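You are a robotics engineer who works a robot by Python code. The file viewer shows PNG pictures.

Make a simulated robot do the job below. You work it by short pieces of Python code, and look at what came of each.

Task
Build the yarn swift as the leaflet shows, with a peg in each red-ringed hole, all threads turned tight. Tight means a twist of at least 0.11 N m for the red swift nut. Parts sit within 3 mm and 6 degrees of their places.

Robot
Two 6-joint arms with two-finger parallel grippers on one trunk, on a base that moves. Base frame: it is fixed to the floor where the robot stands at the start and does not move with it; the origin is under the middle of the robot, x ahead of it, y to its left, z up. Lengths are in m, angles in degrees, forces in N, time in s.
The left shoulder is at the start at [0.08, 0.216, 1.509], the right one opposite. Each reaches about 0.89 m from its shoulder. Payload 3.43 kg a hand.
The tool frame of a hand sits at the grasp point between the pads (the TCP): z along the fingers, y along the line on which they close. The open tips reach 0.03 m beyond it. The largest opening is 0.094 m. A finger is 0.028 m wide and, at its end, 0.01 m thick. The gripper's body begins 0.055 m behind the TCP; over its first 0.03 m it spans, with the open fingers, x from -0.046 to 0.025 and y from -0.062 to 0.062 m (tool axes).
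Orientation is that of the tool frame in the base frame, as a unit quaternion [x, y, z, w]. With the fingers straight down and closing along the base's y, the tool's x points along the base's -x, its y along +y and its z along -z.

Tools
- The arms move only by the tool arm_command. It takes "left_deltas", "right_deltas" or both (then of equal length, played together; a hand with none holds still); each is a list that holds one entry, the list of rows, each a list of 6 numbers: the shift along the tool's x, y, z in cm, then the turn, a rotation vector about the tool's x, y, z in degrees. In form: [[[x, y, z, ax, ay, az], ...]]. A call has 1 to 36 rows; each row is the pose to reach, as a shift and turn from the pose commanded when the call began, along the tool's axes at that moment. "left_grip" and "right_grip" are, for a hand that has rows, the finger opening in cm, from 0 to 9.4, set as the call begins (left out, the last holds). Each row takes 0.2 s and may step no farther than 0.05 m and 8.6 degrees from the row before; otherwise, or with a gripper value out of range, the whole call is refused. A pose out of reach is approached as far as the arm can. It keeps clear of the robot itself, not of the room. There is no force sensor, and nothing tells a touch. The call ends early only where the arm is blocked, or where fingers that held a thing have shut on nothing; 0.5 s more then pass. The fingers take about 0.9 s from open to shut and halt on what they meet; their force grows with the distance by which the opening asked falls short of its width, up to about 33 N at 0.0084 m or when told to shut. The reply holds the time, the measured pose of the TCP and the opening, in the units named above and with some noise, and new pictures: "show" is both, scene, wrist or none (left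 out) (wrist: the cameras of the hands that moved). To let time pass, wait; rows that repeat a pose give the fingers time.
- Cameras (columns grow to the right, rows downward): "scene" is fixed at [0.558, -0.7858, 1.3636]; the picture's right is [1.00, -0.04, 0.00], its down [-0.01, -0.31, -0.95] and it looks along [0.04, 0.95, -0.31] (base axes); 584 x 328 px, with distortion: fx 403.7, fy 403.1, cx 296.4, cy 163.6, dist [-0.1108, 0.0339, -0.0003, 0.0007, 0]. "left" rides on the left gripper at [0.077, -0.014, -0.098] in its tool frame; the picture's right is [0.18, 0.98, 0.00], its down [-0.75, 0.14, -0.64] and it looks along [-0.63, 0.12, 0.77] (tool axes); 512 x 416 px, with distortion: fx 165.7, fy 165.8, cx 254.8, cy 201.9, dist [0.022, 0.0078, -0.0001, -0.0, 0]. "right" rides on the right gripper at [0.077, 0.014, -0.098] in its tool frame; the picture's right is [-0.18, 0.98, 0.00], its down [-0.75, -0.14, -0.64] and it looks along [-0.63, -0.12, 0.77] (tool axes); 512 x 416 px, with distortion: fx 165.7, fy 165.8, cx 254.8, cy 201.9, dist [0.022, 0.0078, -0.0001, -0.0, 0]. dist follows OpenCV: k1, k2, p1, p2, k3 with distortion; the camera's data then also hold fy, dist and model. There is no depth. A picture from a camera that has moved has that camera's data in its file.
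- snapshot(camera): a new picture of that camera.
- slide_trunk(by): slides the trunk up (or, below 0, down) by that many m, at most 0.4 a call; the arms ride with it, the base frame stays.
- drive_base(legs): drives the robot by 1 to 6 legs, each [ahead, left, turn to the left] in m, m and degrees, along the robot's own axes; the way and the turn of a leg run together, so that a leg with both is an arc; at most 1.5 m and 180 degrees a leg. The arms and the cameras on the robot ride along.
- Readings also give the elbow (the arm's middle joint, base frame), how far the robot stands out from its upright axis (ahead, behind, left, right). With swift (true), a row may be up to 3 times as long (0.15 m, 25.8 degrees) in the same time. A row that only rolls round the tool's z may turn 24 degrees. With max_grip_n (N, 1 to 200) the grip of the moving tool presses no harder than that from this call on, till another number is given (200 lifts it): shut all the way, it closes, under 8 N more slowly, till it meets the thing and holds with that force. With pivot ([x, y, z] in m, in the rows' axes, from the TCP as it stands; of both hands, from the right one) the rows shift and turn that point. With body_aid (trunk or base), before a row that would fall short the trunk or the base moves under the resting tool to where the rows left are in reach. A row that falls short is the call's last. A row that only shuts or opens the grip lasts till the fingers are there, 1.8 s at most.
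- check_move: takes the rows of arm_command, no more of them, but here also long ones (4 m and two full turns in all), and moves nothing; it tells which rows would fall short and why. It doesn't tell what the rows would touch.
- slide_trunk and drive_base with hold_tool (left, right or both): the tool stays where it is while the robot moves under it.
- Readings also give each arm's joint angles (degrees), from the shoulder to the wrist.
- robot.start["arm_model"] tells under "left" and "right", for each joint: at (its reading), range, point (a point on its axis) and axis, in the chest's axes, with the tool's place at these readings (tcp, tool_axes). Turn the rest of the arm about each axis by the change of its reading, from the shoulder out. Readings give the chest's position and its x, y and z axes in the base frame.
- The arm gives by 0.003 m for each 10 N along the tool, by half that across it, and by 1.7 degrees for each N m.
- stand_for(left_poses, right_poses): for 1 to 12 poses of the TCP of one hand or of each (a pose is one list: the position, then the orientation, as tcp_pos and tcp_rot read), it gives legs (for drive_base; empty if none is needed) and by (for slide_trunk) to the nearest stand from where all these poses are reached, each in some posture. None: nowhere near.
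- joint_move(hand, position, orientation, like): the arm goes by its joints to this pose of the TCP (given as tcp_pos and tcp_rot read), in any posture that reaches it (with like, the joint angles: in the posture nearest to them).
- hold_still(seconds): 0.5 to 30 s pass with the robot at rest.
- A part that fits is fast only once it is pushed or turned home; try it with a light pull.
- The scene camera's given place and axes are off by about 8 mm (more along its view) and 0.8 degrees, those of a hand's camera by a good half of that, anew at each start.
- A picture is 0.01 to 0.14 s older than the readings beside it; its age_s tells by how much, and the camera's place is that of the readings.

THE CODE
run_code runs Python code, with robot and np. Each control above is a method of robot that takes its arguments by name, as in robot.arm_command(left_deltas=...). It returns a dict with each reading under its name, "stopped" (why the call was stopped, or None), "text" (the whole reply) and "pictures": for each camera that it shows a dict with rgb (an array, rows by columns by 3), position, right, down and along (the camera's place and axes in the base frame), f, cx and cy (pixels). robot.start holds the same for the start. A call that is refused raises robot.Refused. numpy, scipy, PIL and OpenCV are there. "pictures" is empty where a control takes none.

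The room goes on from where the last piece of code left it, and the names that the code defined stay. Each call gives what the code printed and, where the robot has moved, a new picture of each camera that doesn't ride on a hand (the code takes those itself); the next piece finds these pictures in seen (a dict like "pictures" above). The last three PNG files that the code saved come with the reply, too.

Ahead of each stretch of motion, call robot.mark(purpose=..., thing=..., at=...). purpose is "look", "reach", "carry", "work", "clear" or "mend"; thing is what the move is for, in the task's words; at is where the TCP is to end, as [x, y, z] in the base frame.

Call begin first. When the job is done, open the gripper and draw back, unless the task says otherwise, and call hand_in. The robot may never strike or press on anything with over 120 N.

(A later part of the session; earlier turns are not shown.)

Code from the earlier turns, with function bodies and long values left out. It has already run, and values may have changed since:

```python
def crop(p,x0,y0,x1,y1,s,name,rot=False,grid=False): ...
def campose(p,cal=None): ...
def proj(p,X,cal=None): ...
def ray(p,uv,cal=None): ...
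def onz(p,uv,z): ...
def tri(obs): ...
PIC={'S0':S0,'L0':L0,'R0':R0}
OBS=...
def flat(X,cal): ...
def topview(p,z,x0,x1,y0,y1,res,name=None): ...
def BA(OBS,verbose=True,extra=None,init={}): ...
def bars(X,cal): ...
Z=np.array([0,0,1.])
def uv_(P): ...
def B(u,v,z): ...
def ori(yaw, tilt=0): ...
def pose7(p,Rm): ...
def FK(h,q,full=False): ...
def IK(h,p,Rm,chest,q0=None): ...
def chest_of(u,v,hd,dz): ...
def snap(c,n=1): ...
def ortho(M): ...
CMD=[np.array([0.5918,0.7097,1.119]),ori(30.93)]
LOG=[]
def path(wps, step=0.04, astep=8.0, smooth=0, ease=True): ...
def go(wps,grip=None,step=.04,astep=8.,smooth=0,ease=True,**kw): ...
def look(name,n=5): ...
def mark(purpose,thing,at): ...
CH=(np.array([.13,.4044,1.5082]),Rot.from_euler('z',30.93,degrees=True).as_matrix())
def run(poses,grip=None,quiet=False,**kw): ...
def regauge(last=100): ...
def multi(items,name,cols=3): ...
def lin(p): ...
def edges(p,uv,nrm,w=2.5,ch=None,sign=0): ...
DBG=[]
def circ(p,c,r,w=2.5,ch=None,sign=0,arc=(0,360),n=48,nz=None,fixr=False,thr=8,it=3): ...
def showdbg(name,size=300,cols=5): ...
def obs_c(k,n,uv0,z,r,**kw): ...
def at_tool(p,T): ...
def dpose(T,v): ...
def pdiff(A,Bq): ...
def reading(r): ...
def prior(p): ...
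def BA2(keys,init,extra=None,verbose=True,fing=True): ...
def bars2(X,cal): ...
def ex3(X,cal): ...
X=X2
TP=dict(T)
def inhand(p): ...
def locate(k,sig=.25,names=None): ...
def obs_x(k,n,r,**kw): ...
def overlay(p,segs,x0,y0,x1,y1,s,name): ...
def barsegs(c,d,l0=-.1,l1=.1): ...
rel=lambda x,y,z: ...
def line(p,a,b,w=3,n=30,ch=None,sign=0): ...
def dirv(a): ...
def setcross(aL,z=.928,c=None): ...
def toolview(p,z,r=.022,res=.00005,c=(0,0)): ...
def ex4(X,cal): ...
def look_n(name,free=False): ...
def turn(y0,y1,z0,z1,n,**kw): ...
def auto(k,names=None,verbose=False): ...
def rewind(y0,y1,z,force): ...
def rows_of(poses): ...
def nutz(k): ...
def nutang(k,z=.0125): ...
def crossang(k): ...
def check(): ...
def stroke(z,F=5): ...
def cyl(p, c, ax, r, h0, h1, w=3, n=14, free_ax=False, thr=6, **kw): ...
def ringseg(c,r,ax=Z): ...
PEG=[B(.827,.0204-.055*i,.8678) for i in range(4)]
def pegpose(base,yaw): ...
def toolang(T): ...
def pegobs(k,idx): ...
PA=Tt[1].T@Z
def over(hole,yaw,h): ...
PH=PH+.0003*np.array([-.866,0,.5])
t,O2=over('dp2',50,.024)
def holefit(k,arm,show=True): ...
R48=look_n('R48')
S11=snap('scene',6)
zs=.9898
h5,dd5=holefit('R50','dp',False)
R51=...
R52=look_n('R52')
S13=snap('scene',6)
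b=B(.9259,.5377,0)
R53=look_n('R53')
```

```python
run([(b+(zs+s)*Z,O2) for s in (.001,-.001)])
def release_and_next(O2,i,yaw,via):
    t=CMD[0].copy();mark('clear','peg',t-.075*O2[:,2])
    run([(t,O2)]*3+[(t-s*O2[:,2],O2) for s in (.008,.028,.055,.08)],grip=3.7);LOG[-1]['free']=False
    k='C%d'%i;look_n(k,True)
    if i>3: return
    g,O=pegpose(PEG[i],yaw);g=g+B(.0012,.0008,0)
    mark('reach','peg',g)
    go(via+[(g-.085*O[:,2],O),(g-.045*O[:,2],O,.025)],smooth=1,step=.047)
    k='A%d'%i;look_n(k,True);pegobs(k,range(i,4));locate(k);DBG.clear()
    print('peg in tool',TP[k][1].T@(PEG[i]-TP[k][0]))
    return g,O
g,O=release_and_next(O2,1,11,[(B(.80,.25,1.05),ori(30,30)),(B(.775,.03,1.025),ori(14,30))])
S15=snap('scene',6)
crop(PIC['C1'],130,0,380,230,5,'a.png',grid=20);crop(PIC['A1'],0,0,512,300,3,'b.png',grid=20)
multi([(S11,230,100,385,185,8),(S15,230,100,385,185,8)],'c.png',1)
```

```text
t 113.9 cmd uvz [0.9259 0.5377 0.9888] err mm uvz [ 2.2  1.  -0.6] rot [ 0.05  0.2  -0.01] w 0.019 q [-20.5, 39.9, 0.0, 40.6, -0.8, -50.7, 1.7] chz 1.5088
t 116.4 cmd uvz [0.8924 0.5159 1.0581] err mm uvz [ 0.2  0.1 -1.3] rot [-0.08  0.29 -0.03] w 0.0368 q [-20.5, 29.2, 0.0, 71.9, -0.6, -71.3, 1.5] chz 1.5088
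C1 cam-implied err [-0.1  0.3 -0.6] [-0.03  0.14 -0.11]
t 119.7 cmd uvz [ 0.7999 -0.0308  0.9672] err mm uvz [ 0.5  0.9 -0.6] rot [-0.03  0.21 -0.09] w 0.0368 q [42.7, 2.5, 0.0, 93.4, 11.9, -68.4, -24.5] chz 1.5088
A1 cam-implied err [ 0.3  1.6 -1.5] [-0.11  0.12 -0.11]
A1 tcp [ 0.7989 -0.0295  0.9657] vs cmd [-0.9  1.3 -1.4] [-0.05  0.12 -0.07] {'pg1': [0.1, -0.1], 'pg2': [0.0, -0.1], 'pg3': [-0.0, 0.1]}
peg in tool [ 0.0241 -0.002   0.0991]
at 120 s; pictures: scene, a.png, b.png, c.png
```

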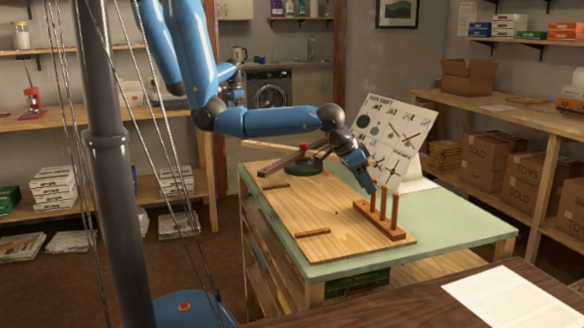

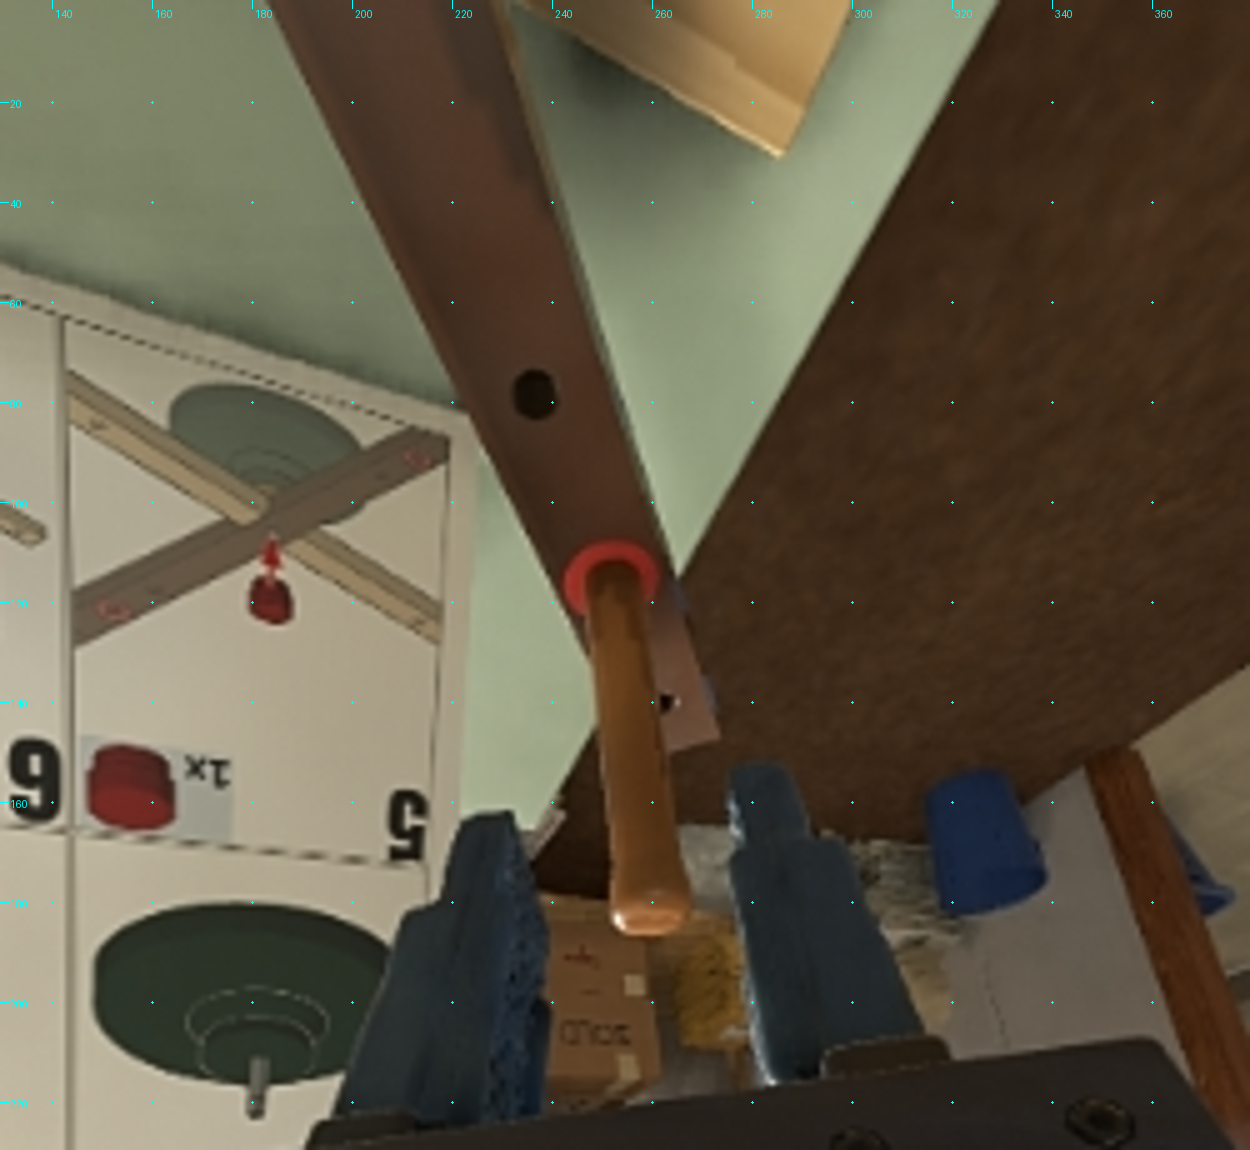

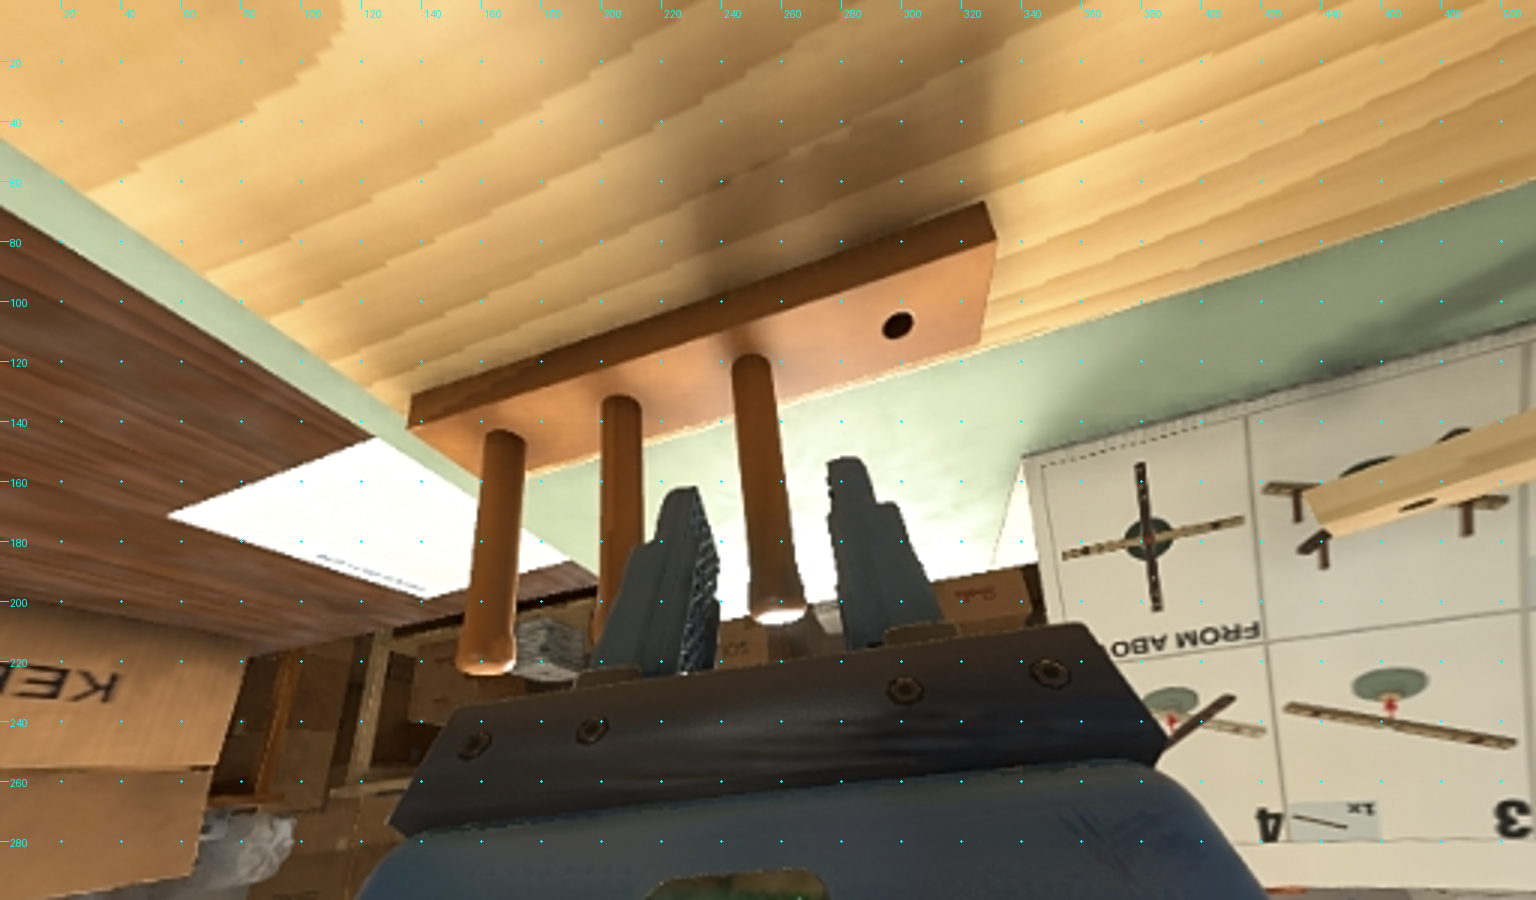

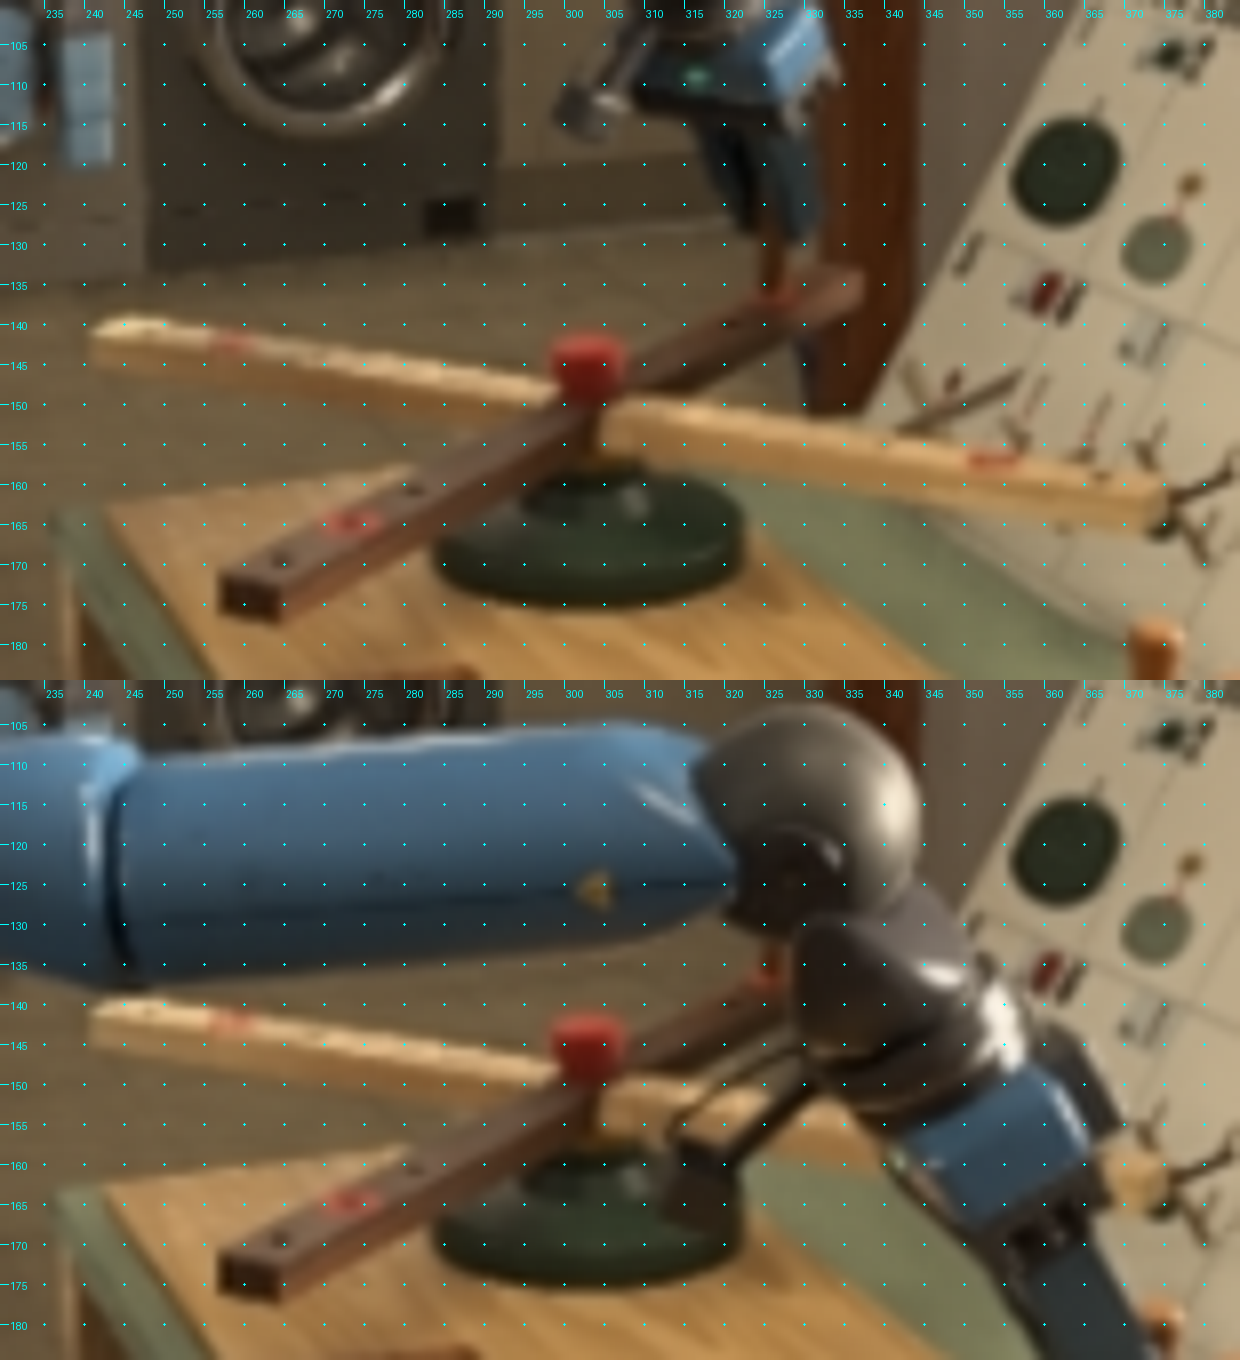

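```python
def pick_and_carry(i,hole,yaw,via):
    global PH,PA
    k='A%d'%i;d=TP[k][1].T@(PEG[i]-TP[k][0])-np.array([.0238,0,.0562]);d[1]*=.8;O=CMD[1].copy();g=CMD[0]+O@d
    run([(g-s*O[:,2],O) for s in (.032,.015,.004,0)])
    run([(g,O)],grip=0,max_grip_n=25);LOG[-1]['free']=False
    k='G%d'%i;look_n(k);pegobs(k,range(i,4));p=at_tool(PIC[k],prior(PIC[k])[0])
    for j in range(max(0,i-2),i): OBS[k]['pg%d'%j]=tuple(circ(p,PEG[j],.0054,ch=(1,1,1),sign=1,w=2.5)[0])
    p=locate(k);Tt=TP[k];DBG.clear()
    PH=Tt[1].T@(onz(p,OBS[k]['pg%d'%i],PEG[i][2])-Tt[0]);PA=Tt[1].T@Z;print('PH',PH,PA);PH[1]=-.0004
    t,O2=over(hole,yaw,.023)
    mark('carry','peg',t-.023*Z)
    go([(g+.024*Z,O,.011),(g+.045*Z,O,.022)]+via+[(t+.035*Z,O2),(t,O2,.018)],smooth=.9,step=.047)
    k='H%d'%i;look_n(k,True);h,dd=holefit(k,hole[:2])
    print(cyl(inhand(PIC[k]),PH,PA,.008,.003,.028,w=2));DBG.clear()
    overlay(inhand(PIC[k]),[ringseg(PH,.008,PA),ringseg(PH+(dd[2]-.015)*PA,.0045,PA)],185,80,325,170,9,'a.png')
    return dd
dd=pick_and_carry(1,'lp2',65,[(B(.80,.04,1.02),ori(18,30)),(B(.70,.36,1.055),ori(46,30))])
```

```text
t 120.7 cmd uvz [ 0.8207 -0.0346  0.9299] err mm uvz [ 0.9 -0.6 -1.1] rot [-0.16  0.12 -0.12] w 0.0368 q [41.8, 6.4, 0.0, 82.1, 12.2, -60.8, -25.2] chz 1.5088
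t 122.1 cmd uvz [ 0.8207 -0.0346  0.9299] err mm uvz [ 0.5 -1.  -1.6] rot [-0.16  0.12 -0.12] w 0.0191 q [41.8, 6.4, 0.0, 82.0, 12.2, -60.7, -25.2] chz 1.5088
G1 cam-implied err [-0.5 -0.1 -1. ] [-0.18  0.05 -0.06]
G1 tcp [ 0.8194 -0.0344  0.929 ] vs cmd [-1.3  0.2 -0.8] [-0.2   0.09 -0.09] {'pg1': [0.4, -0.1], 'pg2': [-0.2, 0.1], 'pg3': [-0.0, 0.1], 'pg0': [-0.1, -0.1]}
PH [0.024  0.0004 0.0568] [-0.4989 -0.0036 -0.8666]
t 126.6 cmd uvz [0.6449 0.5549 1.0122] err mm uvz [ 1.4  0.9 -0.8] rot [-0.12  0.01 -0.04] w 0.0191 q [-43.2, 4.0, 0.0, 99.9, -4.8, -74.4, 9.2] chz 1.5088
H1 cam-implied err [ 0.2  0.2 -0.7] [-0.12 -0.06 -0.1 ]
holes [0, -0.05, 0.05] hole [0.6512 0.5615 0.9278] [148.1404  -0.0829] sd [0.1935 0.292  0.3643] res [-0.4 -0.7  0.3  0.5  0.3  0.6 -0.1 -0.1 -0.2 -0.2  0.3]
hole - tip mm [ 0.3918  0.9193 -7.7568] lean [ 0.0015 -0.0019  1.    ]
(array([0.0008, 0.0008]), array([0.008 , 0.0085]), array([-0.0991,  0.9937,  0.053 ]))
at 127 s; pictures: scene, b.png, a.png
```

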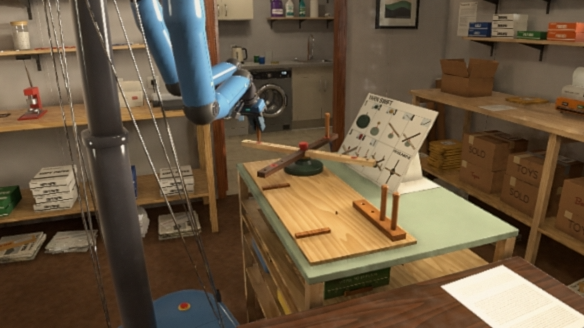

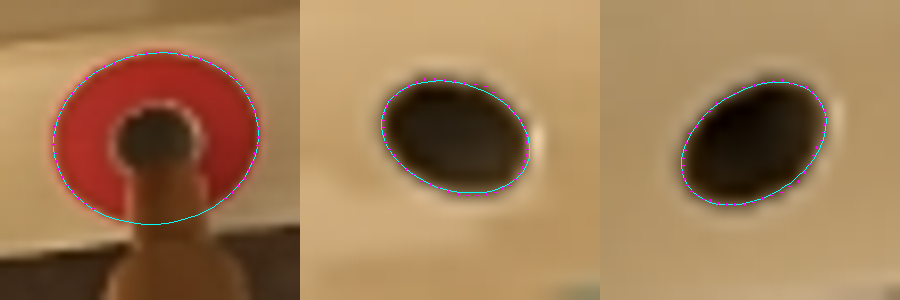

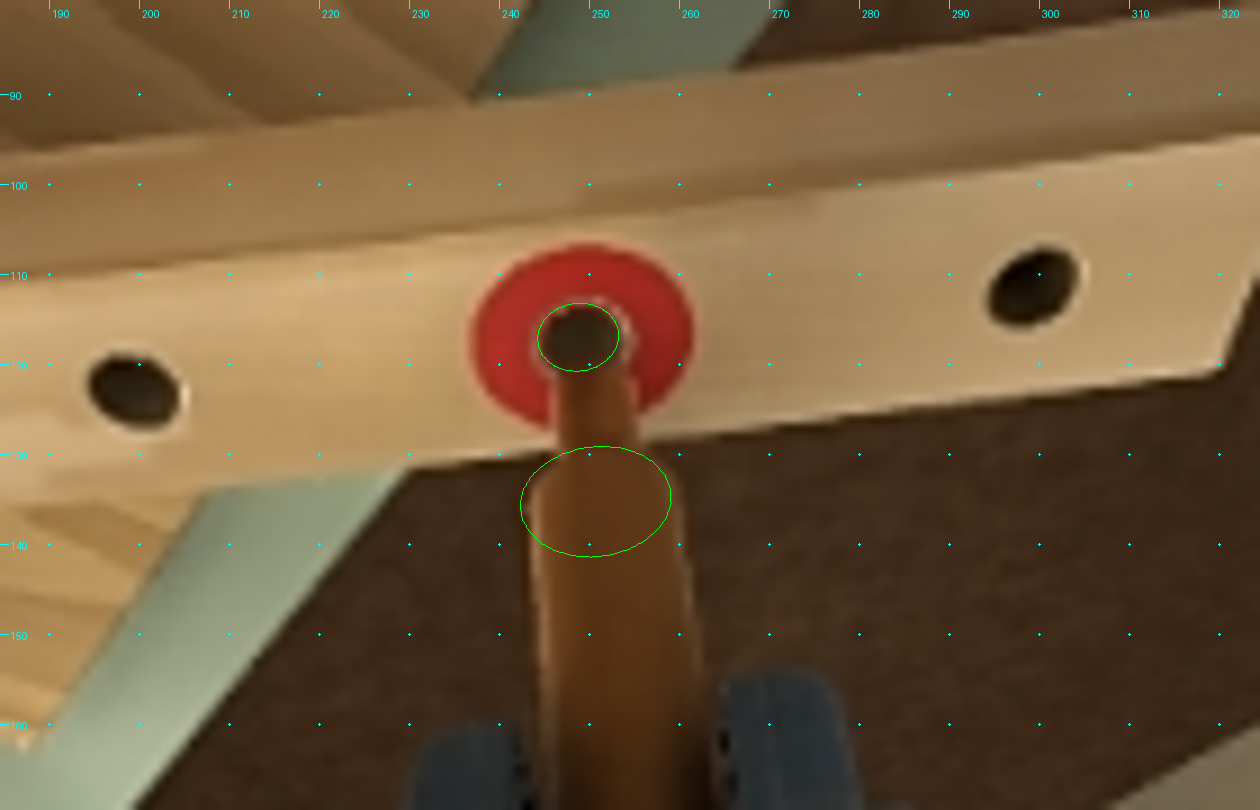

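```python
PH[1]=.0005
print(cyl(inhand(PIC['H1']),PH,PA,.0045,-.0125,-.009,w=1.5));DBG.clear()
h,dd=holefit('H1','lp',False)
def insert(i,arm,dd):
    O2=CMD[1].copy();t0_=CMD[0]+dd*[.85,.85,0];dz=dd[2]
    run([(t0_+s*Z,O2) for s in (dz*.4,dz*.8,dz-.001,dz-.003,dz-.005)])
    k='I%d'%i;look_n(k);h2,d2=holefit(k,arm,False)
    ks=['H%d'%i,k]
    if d2[2]>.0035 and np.hypot(*d2[:2])<.0012:
        t1=CMD[0]+d2*[.4,.4,0];rem=.015-d2[2]+.0015
        mark('work','peg',t1-rem*Z)
        run([(t1-s*rem*Z,O2) for s in (.3,.6,.85,1)])
        k='J%d'%i;look_n(k);holefit(k,arm,False);ks.append(k)
    multi([(PIC[k],225,100,275,155,10) for k in ks],'a.png')
insert(1,'lp',dd)
```

```text
(array([ 0.0015, -0.    ]), array([0.0051, 0.0042]), array([-0.0931,  0.9944,  0.0494]))
holes [0, -0.05, 0.05] hole [0.6512 0.5615 0.9278] [148.1404  -0.0829] sd [0.1935 0.292  0.3643] res [-0.4 -0.7  0.3  0.5  0.3  0.6 -0.1 -0.1 -0.2 -0.2  0.3]
hole - tip mm [ 1.0602  0.3166 -7.7557] lean [ 0.0015 -0.0019  1.    ]
t 127.8 cmd uvz [0.6458 0.5552 0.9995] err mm uvz [ 1.1 -0.1 -1.7] rot [-0.12  0.01 -0.04] w 0.0191 q [-43.2, 3.9, 0.0, 97.7, -4.9, -72.2, 9.5] chz 1.5088
I1 cam-implied err [ 0.4 -1.1 -0.4] [-0.22 -0.01 -0.21]
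holes [0, -0.05, 0.05] hole [0.6521 0.5605 0.9272] [148.0031  -0.1089] sd [0.1901 0.2849 0.3258] res [-0.3 -0.8  0.2  0.7  0.6  0.8  0.4 -0.2 -0.3 -0.5 -1.1]
hole - tip mm [0.8221 0.0968 5.0052] lean [ 0.0018 -0.0003  1.    ]
t 129.1 cmd uvz [0.6462 0.5553 0.988 ] err mm uvz [ 0.3  1.6 -0.5] rot [-0.12  0.01 -0.04] w 0.0191 q [-43.1, 3.8, 0.0, 95.9, -4.9, -70.2, 9.5] chz 1.5088
J1 cam-implied err [0.1 1.  1.1] [-0.19 -0.04 -0.11]
holes [0, -0.05, 0.05] hole [0.6513 0.5626 0.9272] [148.3193  -0.2044] sd [0.1854 0.28   0.2953] res [-0.7 -1.2  0.3  1.   0.7  1.2  0.5  0.1 -0.6 -0.6  1.1]
hole - tip mm [ 0.1637  0.2102 15.1275] lean [ 0.0015 -0.0006  1.    ]
at 129 s; pictures: scene, a.png
```

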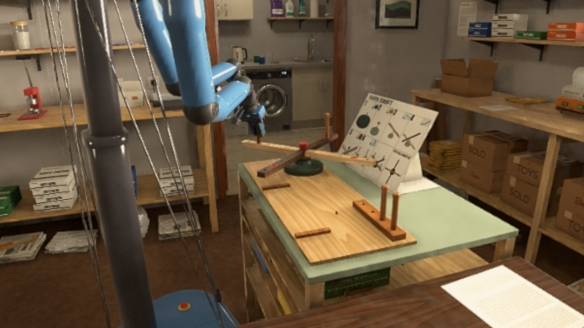

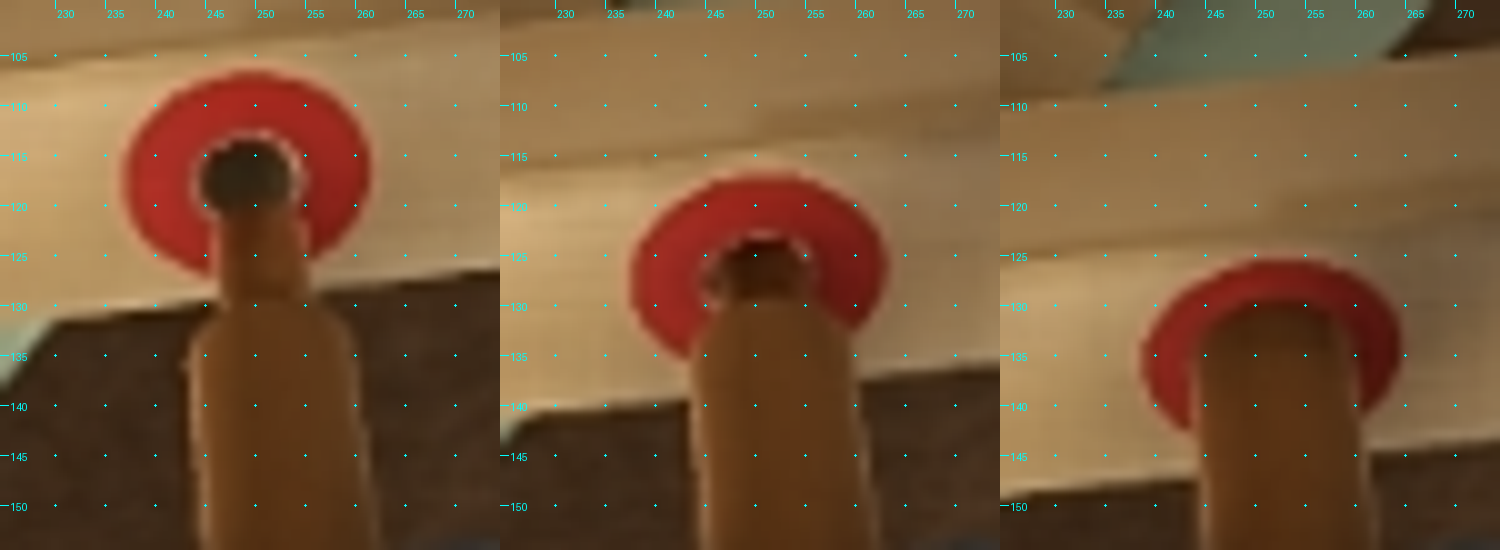

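```python
import inspect
def pick_and_carry(i,hole,yaw,via):
    global PH,PA
    k='A%d'%i;d=TP[k][1].T@(PEG[i]-TP[k][0])-np.array([.0238,0,.0562]);d[1]*=.8;O=CMD[1].copy();g=CMD[0]+O@d
    assert abs(d[0])<.004 and abs(d[1])<.004 and abs(d[2]-.044)<.005,d
    run([(g-s*O[:,2],O) for s in (.032,.015,.004,0)])
    r=run([(g,O)],grip=0,max_grip_n=25);LOG[-1]['free']=False
    assert .017<r['right_gripper_width']<.021
    k='G%d'%i;look_n(k);pegobs(k,range(i,4));p=at_tool(PIC[k],prior(PIC[k])[0])
    for j in range(max(0,i-2),i): OBS[k]['pg%d'%j]=tuple(circ(p,PEG[j],.0054,ch=(1,1,1),sign=1,w=2.5)[0])
    p=locate(k);Tt=TP[k];DBG.clear()
    PH=Tt[1].T@(onz(p,OBS[k]['pg%d'%i],PEG[i][2])-Tt[0]);PA=Tt[1].T@Z;print('PH',PH,PA)
    t,O2=over(hole,yaw,.023)
    mark('carry','peg',t-.023*Z)
    go([(g+.024*Z,O,.011),(g+.045*Z,O,.022)]+via+[(t+.035*Z,O2),(t,O2,.018)],smooth=.9,step=.047)
    k='H%d'%i;look_n(k,True);h,dd=holefit(k,hole[:2])
    print(cyl(inhand(PIC[k]),PH,PA,.008,.003,.028,w=2));DBG.clear()
    overlay(inhand(PIC[k]),[ringseg(PH,.008,PA),ringseg(PH+(dd[2]-.015)*PA,.0045,PA)],185,80,325,170,9,'a.png')
    return dd
g,O=release_and_next(CMD[1].copy(),2,8,[(B(.68,.33,1.055),ori(44,30)),(B(.765,-.01,1.03),ori(13,30))])
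crop(PIC['C2'],0,0,512,300,3,'c.png',grid=20)
dd=pick_and_carry(2,'lm2',28,[(B(.84,-.02,1.015),ori(13,30))])
```

```text
t 131.5 cmd uvz [0.6194 0.5255 1.0572] err mm uvz [ 0.8  0.8 -0.3] rot [-0.12  0.01 -0.04] w 0.0371 q [-44.1, -0.7, 0.0, 113.5, -5.1, -83.4, 9.4] chz 1.5088
C2 cam-implied err [ 1.  -0.  -0.1] [-0.21 -0.08 -0.06]
t 135.4 cmd uvz [ 0.8001 -0.0843  0.9672] err mm uvz [1.5 0.4 1.2] rot [0.01 0.15 0.07] w 0.0371 q [48.7, 6.9, 0.0, 88.4, 13.5, -68.5, -27.8] chz 1.5088
A2 cam-implied err [-0.3  1.4  0.9] [-0.04  0.11  0.09]
A2 tcp [ 0.7997 -0.0833  0.9671] vs cmd [-0.4  1.1 -0.1] [-0.    0.1   0.05] {'pg2': [0.1, -0.1], 'pg3': [-0.0, -0.0]}
peg in tool [ 0.0252 -0.002   0.1   ]
t 136.7 cmd uvz [ 0.8202 -0.0891  0.9285] err mm uvz [0.7 0.3 1.5] rot [-0.1   0.17  0.04] w 0.0371 q [47.8, 10.9, 0.0, 76.3, 14.0, -60.4, -29.0] chz 1.5088
t 137.8 cmd uvz [ 0.8202 -0.0891  0.9285] err mm uvz [0.6 0.4 1.6] rot [-0.1   0.17  0.04] w 0.019 q [47.7, 10.8, 0.0, 76.4, 13.8, -60.4, -28.9] chz 1.5088
G2 cam-implied err [1.9 0.4 1.3] [-0.19  0.02  0.07]
G2 tcp [ 0.8191 -0.0886  0.9294] vs cmd [-1.1  0.5  0.9] [-0.16  0.11  0.07] {'pg2': [-0.0, 0.2], 'pg3': [-0.0, -0.1], 'pg0': [0.0, -0.0], 'pg1': [-0.0, -0.1]}
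PH [0.0241 0.0005 0.0572] [-0.4988 -0.003  -0.8667]
t 141.1 cmd uvz [0.9065 0.2576 1.0126] err mm uvz [-0.4 -0.5  0.1] rot [ 0.16 -0.22 -0.04] w 0.019 q [3.9, 13.5, 0.0, 87.6, 0.5, -70.9, -0.9] chz 1.5088
H2 cam-implied err [-2.6  0.2 -0.9] [ 0.08 -0.21 -0.1 ]
holes [0, -0.05, 0.05] hole [0.9159 0.2602 0.9288] [328.2628  -0.0775] sd [0.3448 0.1983 0.4318] res [-0.3 -0.8  0.3  0.4  0.3  0.8  0.3  0.  -0.2  0.6  0.8]
hole - tip mm [ 2.5285  0.5014 -6.9249] lean [-0.0033 -0.0047  1.    ]
(array([ 0.0008, -0.0001]), array([0.009 , 0.0078]), array([-0.0923,  0.9945,  0.0496]))
at 141 s; pictures: scene, c.png, b.png, a.png
```

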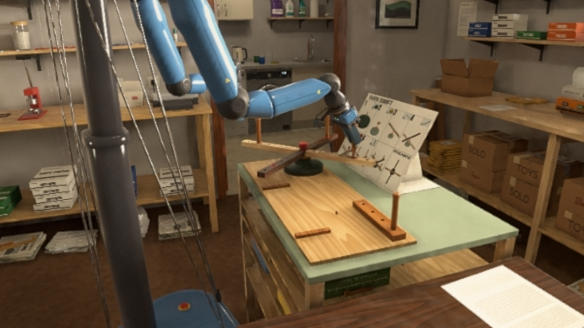

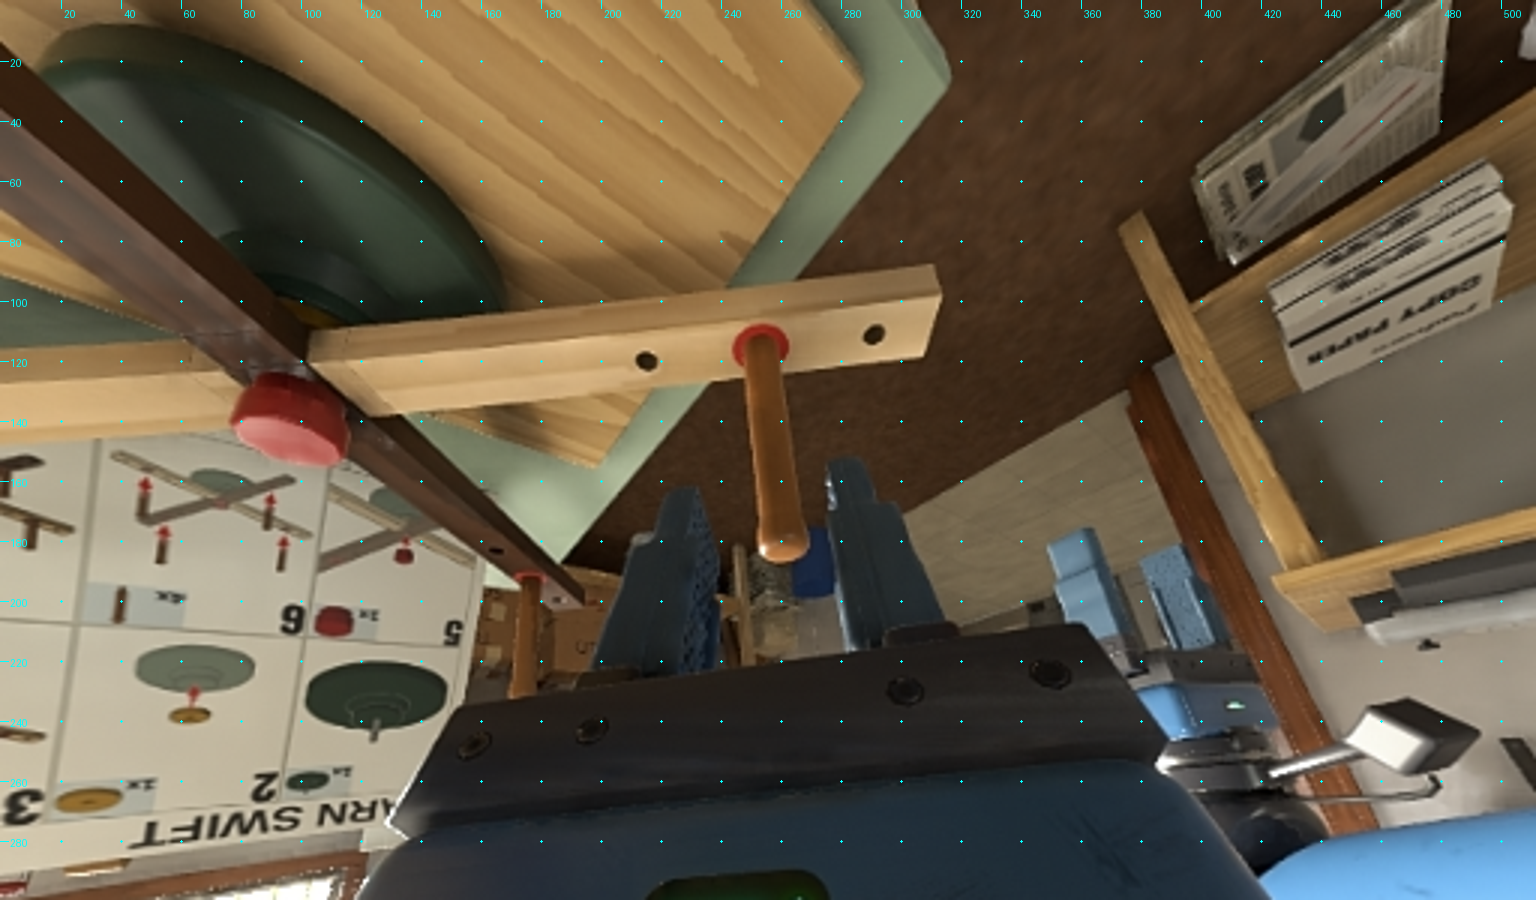

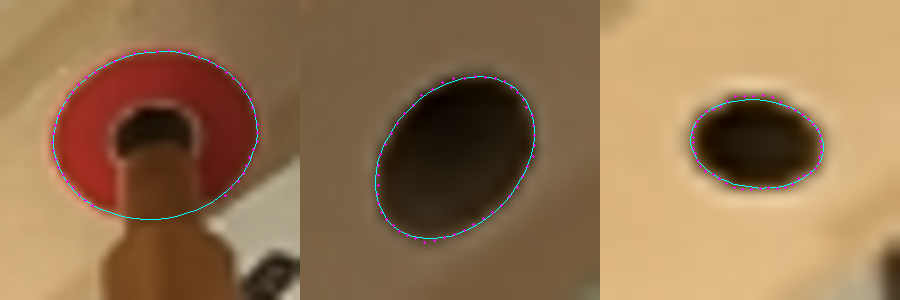

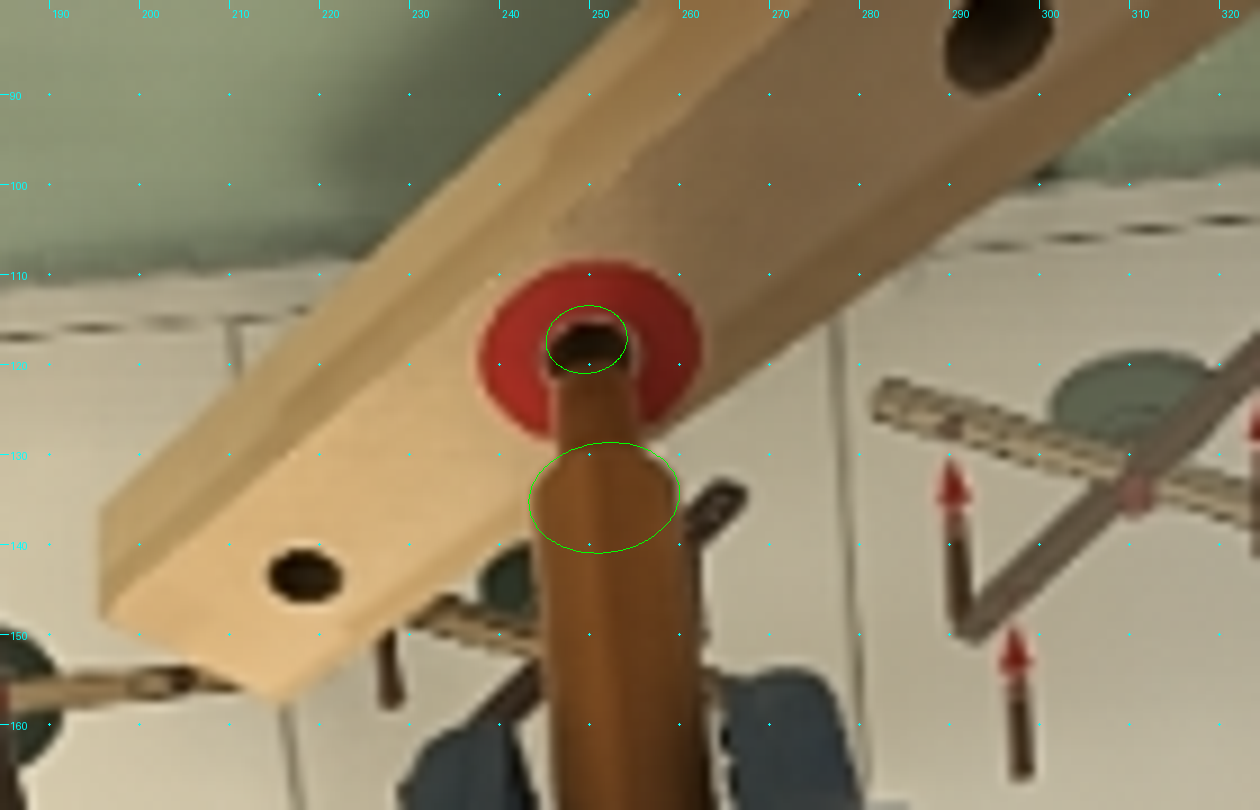

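```python
insert(2,'lm',dd*[.92,1,1])
```

```text
t 142.5 cmd uvz [0.9085 0.2581 1.0007] err mm uvz [-1.2 -0.6 -1. ] rot [ 0.06 -0.11 -0.06] w 0.019 q [3.9, 13.8, 0.0, 84.9, 0.5, -68.6, -0.9] chz 1.5088
I2 cam-implied err [-0.7 -1.1 -1.5] [ 0.01 -0.12 -0.12]
holes [0, -0.05, 0.05] hole [0.9154 0.2594 0.9283] [328.3742  -0.1052] sd [0.3383 0.1952 0.3963] res [-0.3 -0.9  0.3  0.5  0.3  1.  -0.1  0.1 -0.3  0.2  1. ]
hole - tip mm [0.1153 0.1614 5.4325] lean [-0.0028 -0.0038  1.    ]
t 143.9 cmd uvz [0.9086 0.2582 0.9896] err mm uvz [-0.8 -0.9 -0.3] rot [ 0.06 -0.11 -0.06] w 0.019 q [3.9, 13.9, 0.0, 82.9, 0.6, -66.7, -0.9] chz 1.5088
J2 cam-implied err [-1.  -0.4 -0.1] [ 0.01 -0.23 -0.09]
holes [0, -0.05, 0.05] hole [0.9149 0.2596 0.9284] [328.57    -0.1807] sd [0.3412 0.1967 0.3704] res [-0.4 -1.2  0.4  0.6  0.3  1.4  0.6  0.3 -0.5  0.2  0.5]
hole - tip mm [-0.5765  0.073  15.5599] lean [-0.0038 -0.0038  1.    ]
at 144 s; pictures: scene, a.png
```

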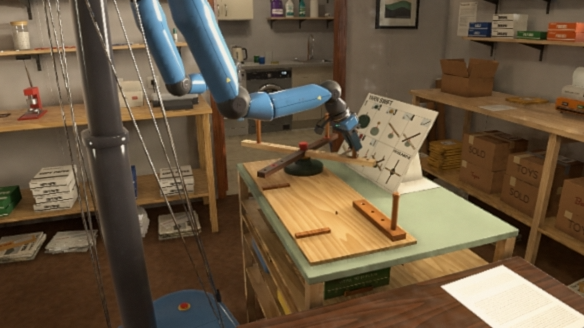

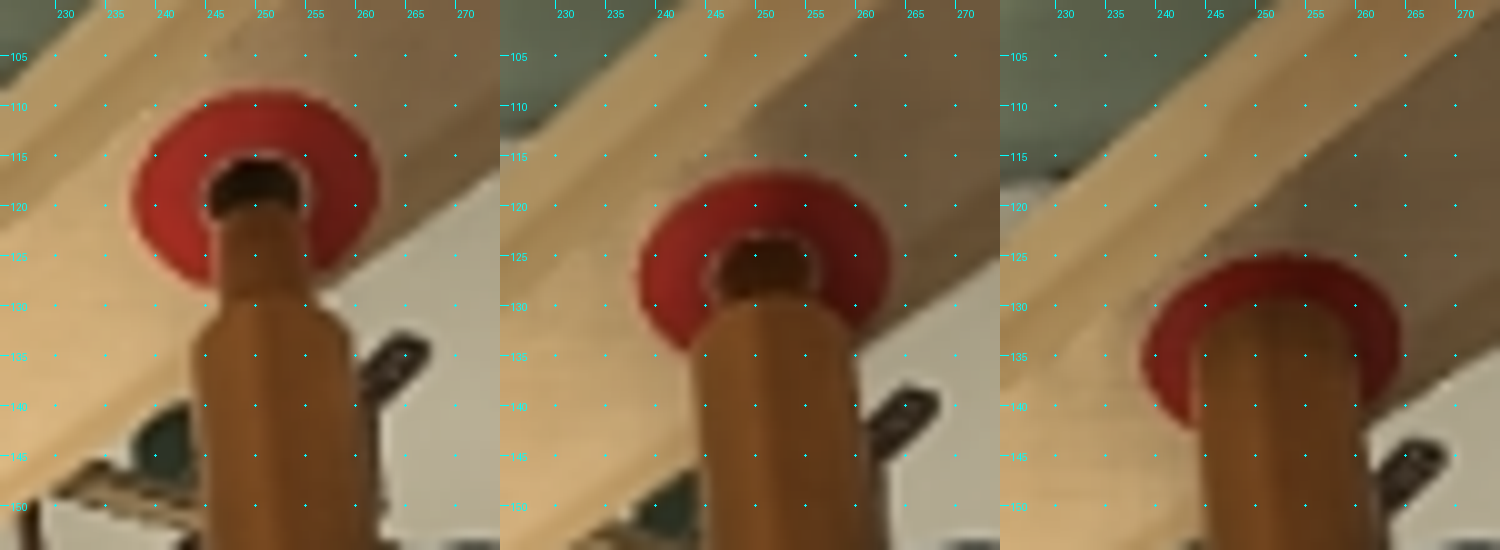

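```python
g,O=release_and_next(CMD[1].copy(),3,5,[(B(.79,-.06,1.035),ori(9,30))])
crop(PIC['C3'],0,0,512,300,3,'c.png',grid=20)
dd=pick_and_carry(3,'dm2',35,[(B(.78,-.05,1.01),ori(12,30))])
```

```text
t 146.3 cmd uvz [0.8693 0.2505 1.0589] err mm uvz [0.5 1.  0.2] rot [ 0.06 -0.11 -0.06] w 0.0371 q [3.7, 9.1, 0.0, 102.1, 0.4, -81.0, -0.6] chz 1.5088
C3 cam-implied err [-0.3  0.5  0.8] [ 0.12 -0.3  -0.2 ]
t 149.2 cmd uvz [ 0.8003 -0.1379  0.9672] err mm uvz [-0.4  1.3  0.1] rot [-0.12  0.21  0.06] w 0.0371 q [53.9, 11.9, 0.0, 82.0, 14.6, -67.7, -30.6] chz 1.5088
A3 cam-implied err [0.  0.3 0.7] [-0.13  0.09  0.05]
A3 tcp [ 0.7998 -0.1368  0.9669] vs cmd [-0.5  1.  -0.3] [-0.07  0.11  0.04] {'pg3': [0.0, -0.1]}
peg in tool [ 0.0249 -0.0018  0.0999]
t 150.3 cmd uvz [ 0.8205 -0.1436  0.9287] err mm uvz [ 1.3 -0.4 -1. ] rot [-0.12  0.21  0.06] w 0.0371 q [53.0, 16.4, 0.0, 68.7, 15.3, -59.0, -32.1] chz 1.5088
t 151.5 cmd uvz [ 0.8205 -0.1436  0.9287] err mm uvz [ 1.2 -0.2 -0.6] rot [-0.12  0.21  0.06] w 0.0192 q [52.9, 16.3, 0.0, 68.8, 15.2, -59.1, -32.0] chz 1.5088
G3 cam-implied err [ 0.9 -0.9  0.6] [-0.18  0.19  0.14]
G3 tcp [ 0.8194 -0.1435  0.9293] vs cmd [-1.   0.1  0.6] [-0.16  0.21  0.14] {'pg3': [0.0, 0.2], 'pg1': [0.1, -0.1], 'pg2': [-0.1, -0.1]}
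PH [0.0242 0.0007 0.057 ] [-0.4974 -0.0036 -0.8675]
t 155.3 cmd uvz [0.6249 0.2751 1.0125] err mm uvz [-0.8  0.  -1.5] rot [-0.05  0.01 -0.2 ] w 0.0192 q [-14.1, -28.8, 0.0, 128.3, -5.3, -70.0, 10.7] chz 1.5088
H3 cam-implied err [-0.9  1.7 -0.5] [ 0.08  0.03 -0.11]
holes [0, -0.05, 0.05] hole [0.6317 0.2786 0.9286] [237.7702   0.3152] sd [0.379  0.1983 0.4912] res [-0.6 -0.1  0.9  0.6  0.2 -0.1  1.3 -0.5  0.9  0.4 -0.2]
hole - tip mm [ 0.3651 -0.1108 -6.8536] lean [-0.0016 -0.0045  1.    ]
(array([0.0001, 0.    ]), array([0.0074, 0.0079]), array([-0.0919,  0.9946,  0.0486]))
at 155 s; pictures: scene, c.png, b.png, a.png
```

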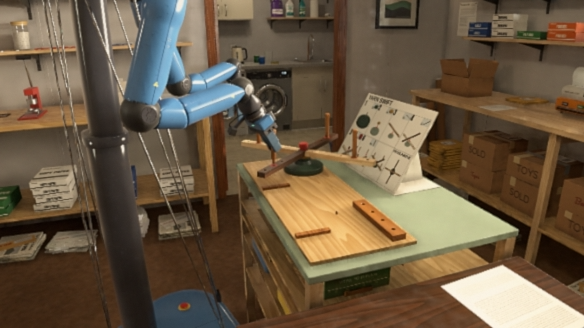

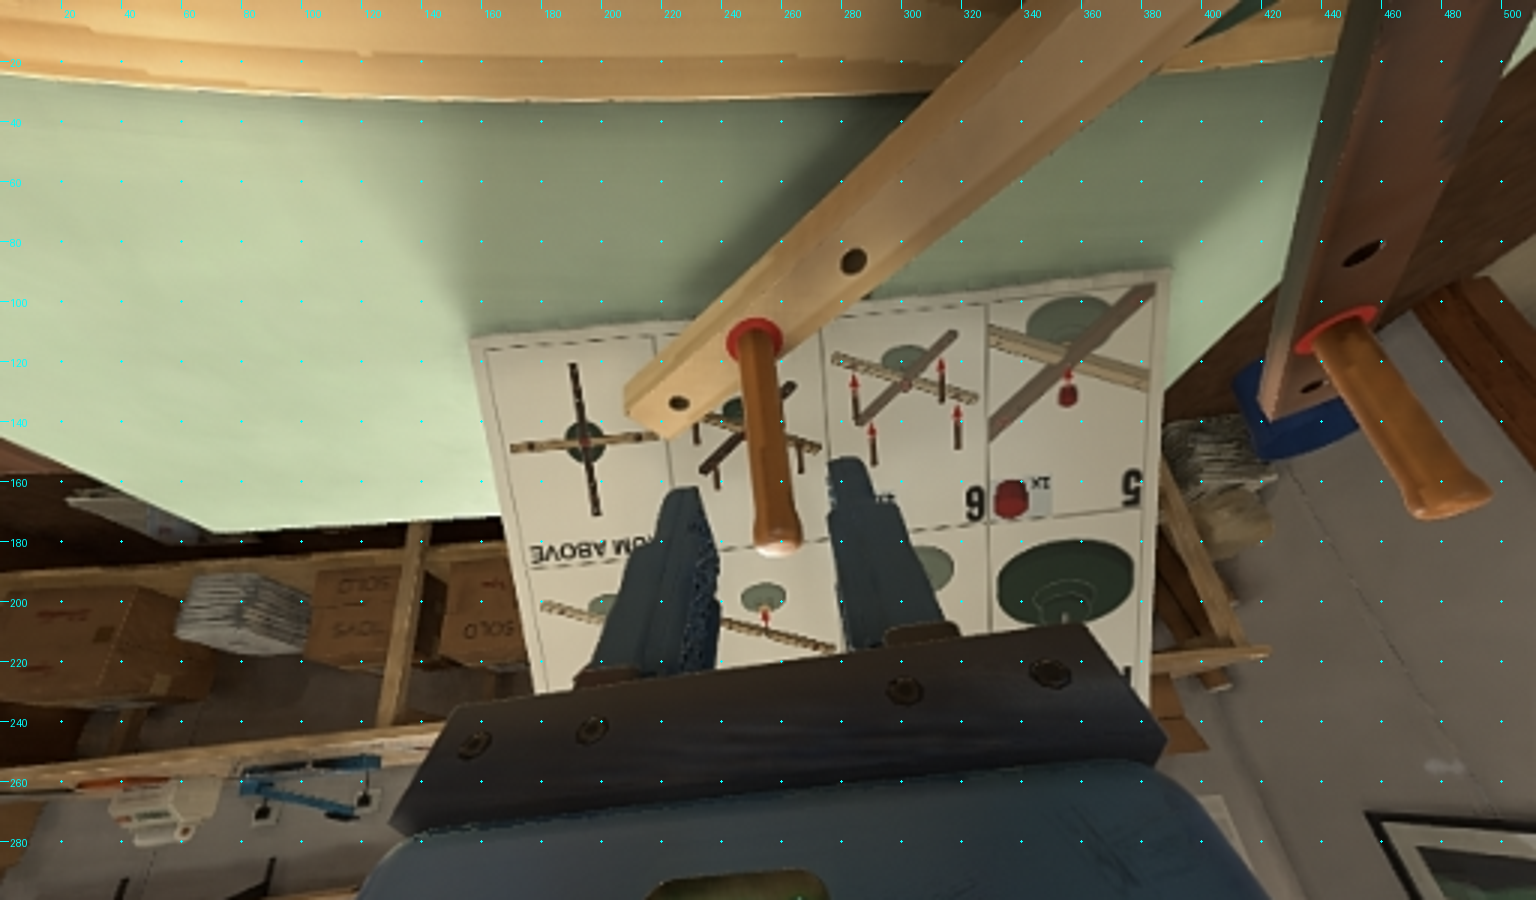

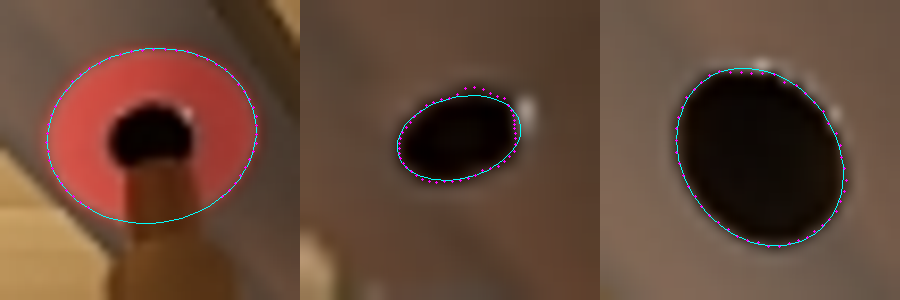

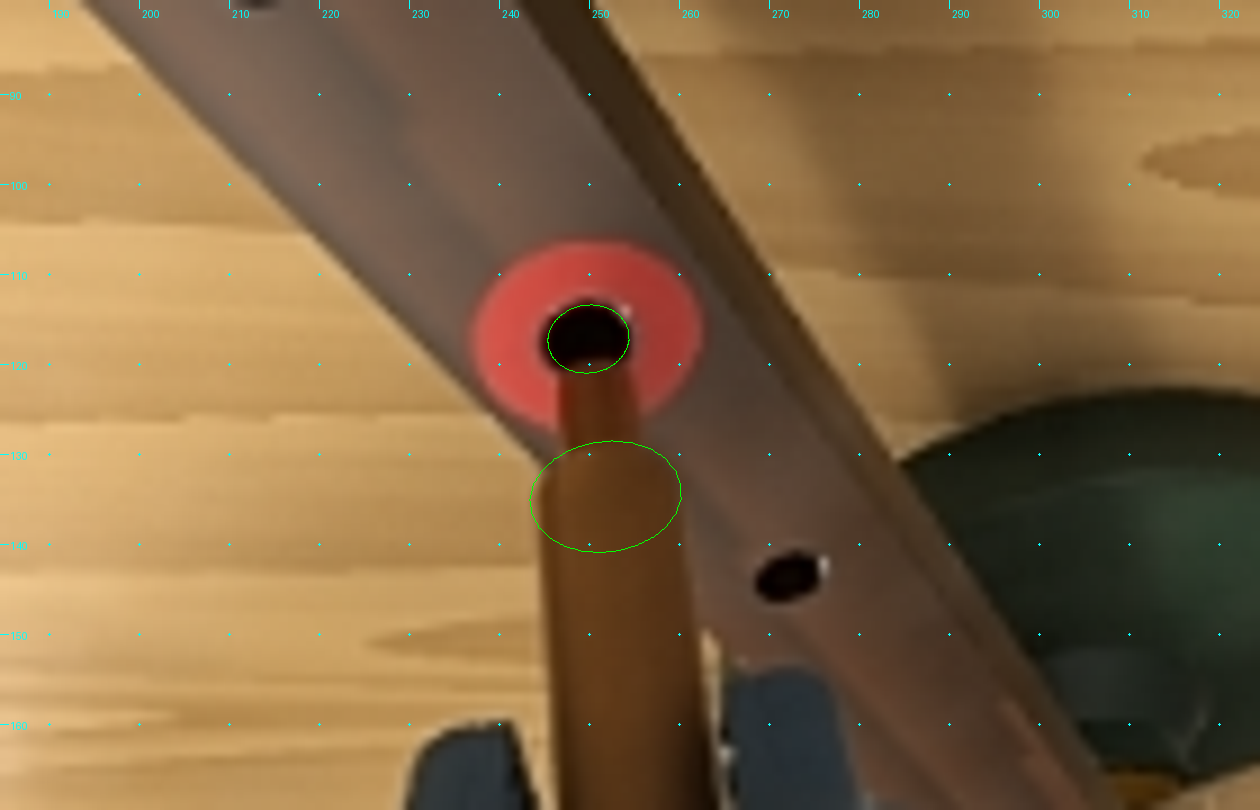

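```python
insert(3,'dm',dd)
O2=CMD[1].copy();t=CMD[0].copy()
for P_ in (t-.08*O2[:,2],t-.08*O2[:,2]+B(0,-.05,.01),t-.08*O2[:,2]+B(.02,-.14,.01)): print(IK('right',P_,O2,CH))
```

```text
t 156.6 cmd uvz [0.6252 0.275  1.0006] err mm uvz [ 0.6 -1.2 -1.1] rot [-0.05  0.01 -0.2 ] w 0.0192 q [-13.7, -29.1, 0.0, 126.4, -5.1, -67.7, 10.4] chz 1.5088
I3 cam-implied err [-1.2  1.3 -0.7] [ 0.14  0.04 -0.05]
holes [0, -0.05, 0.05] hole [0.6328 0.2791 0.9282] [237.9452   0.5494] sd [0.3994 0.2115 0.4721] res [-0.2 -0.4  0.6  1.2 -0.2 -0.1  1.  -0.3  1.6  0.1 -1.4]
hole - tip mm [0.98   0.9207 4.905 ] lean [-0.0014 -0.0051  1.    ]
(array([-17.6767, -34.7193,   0.    , 141.8223,  -6.9069, -77.9074,  13.296 ]), np.float64(2.5551157840687355e-13))
(array([  3.1092, -38.1101,   0.    , 145.0398,   3.673 , -77.1667,  -7.0411]), np.float64(4.4572613779486747e-13))
(array([ 40.0065, -31.2776,   0.    , 142.0527,  20.355 , -88.369 , -40.5884]), np.float64(3.5928269576807674e-13))
at 157 s; pictures: scene, a.png
```

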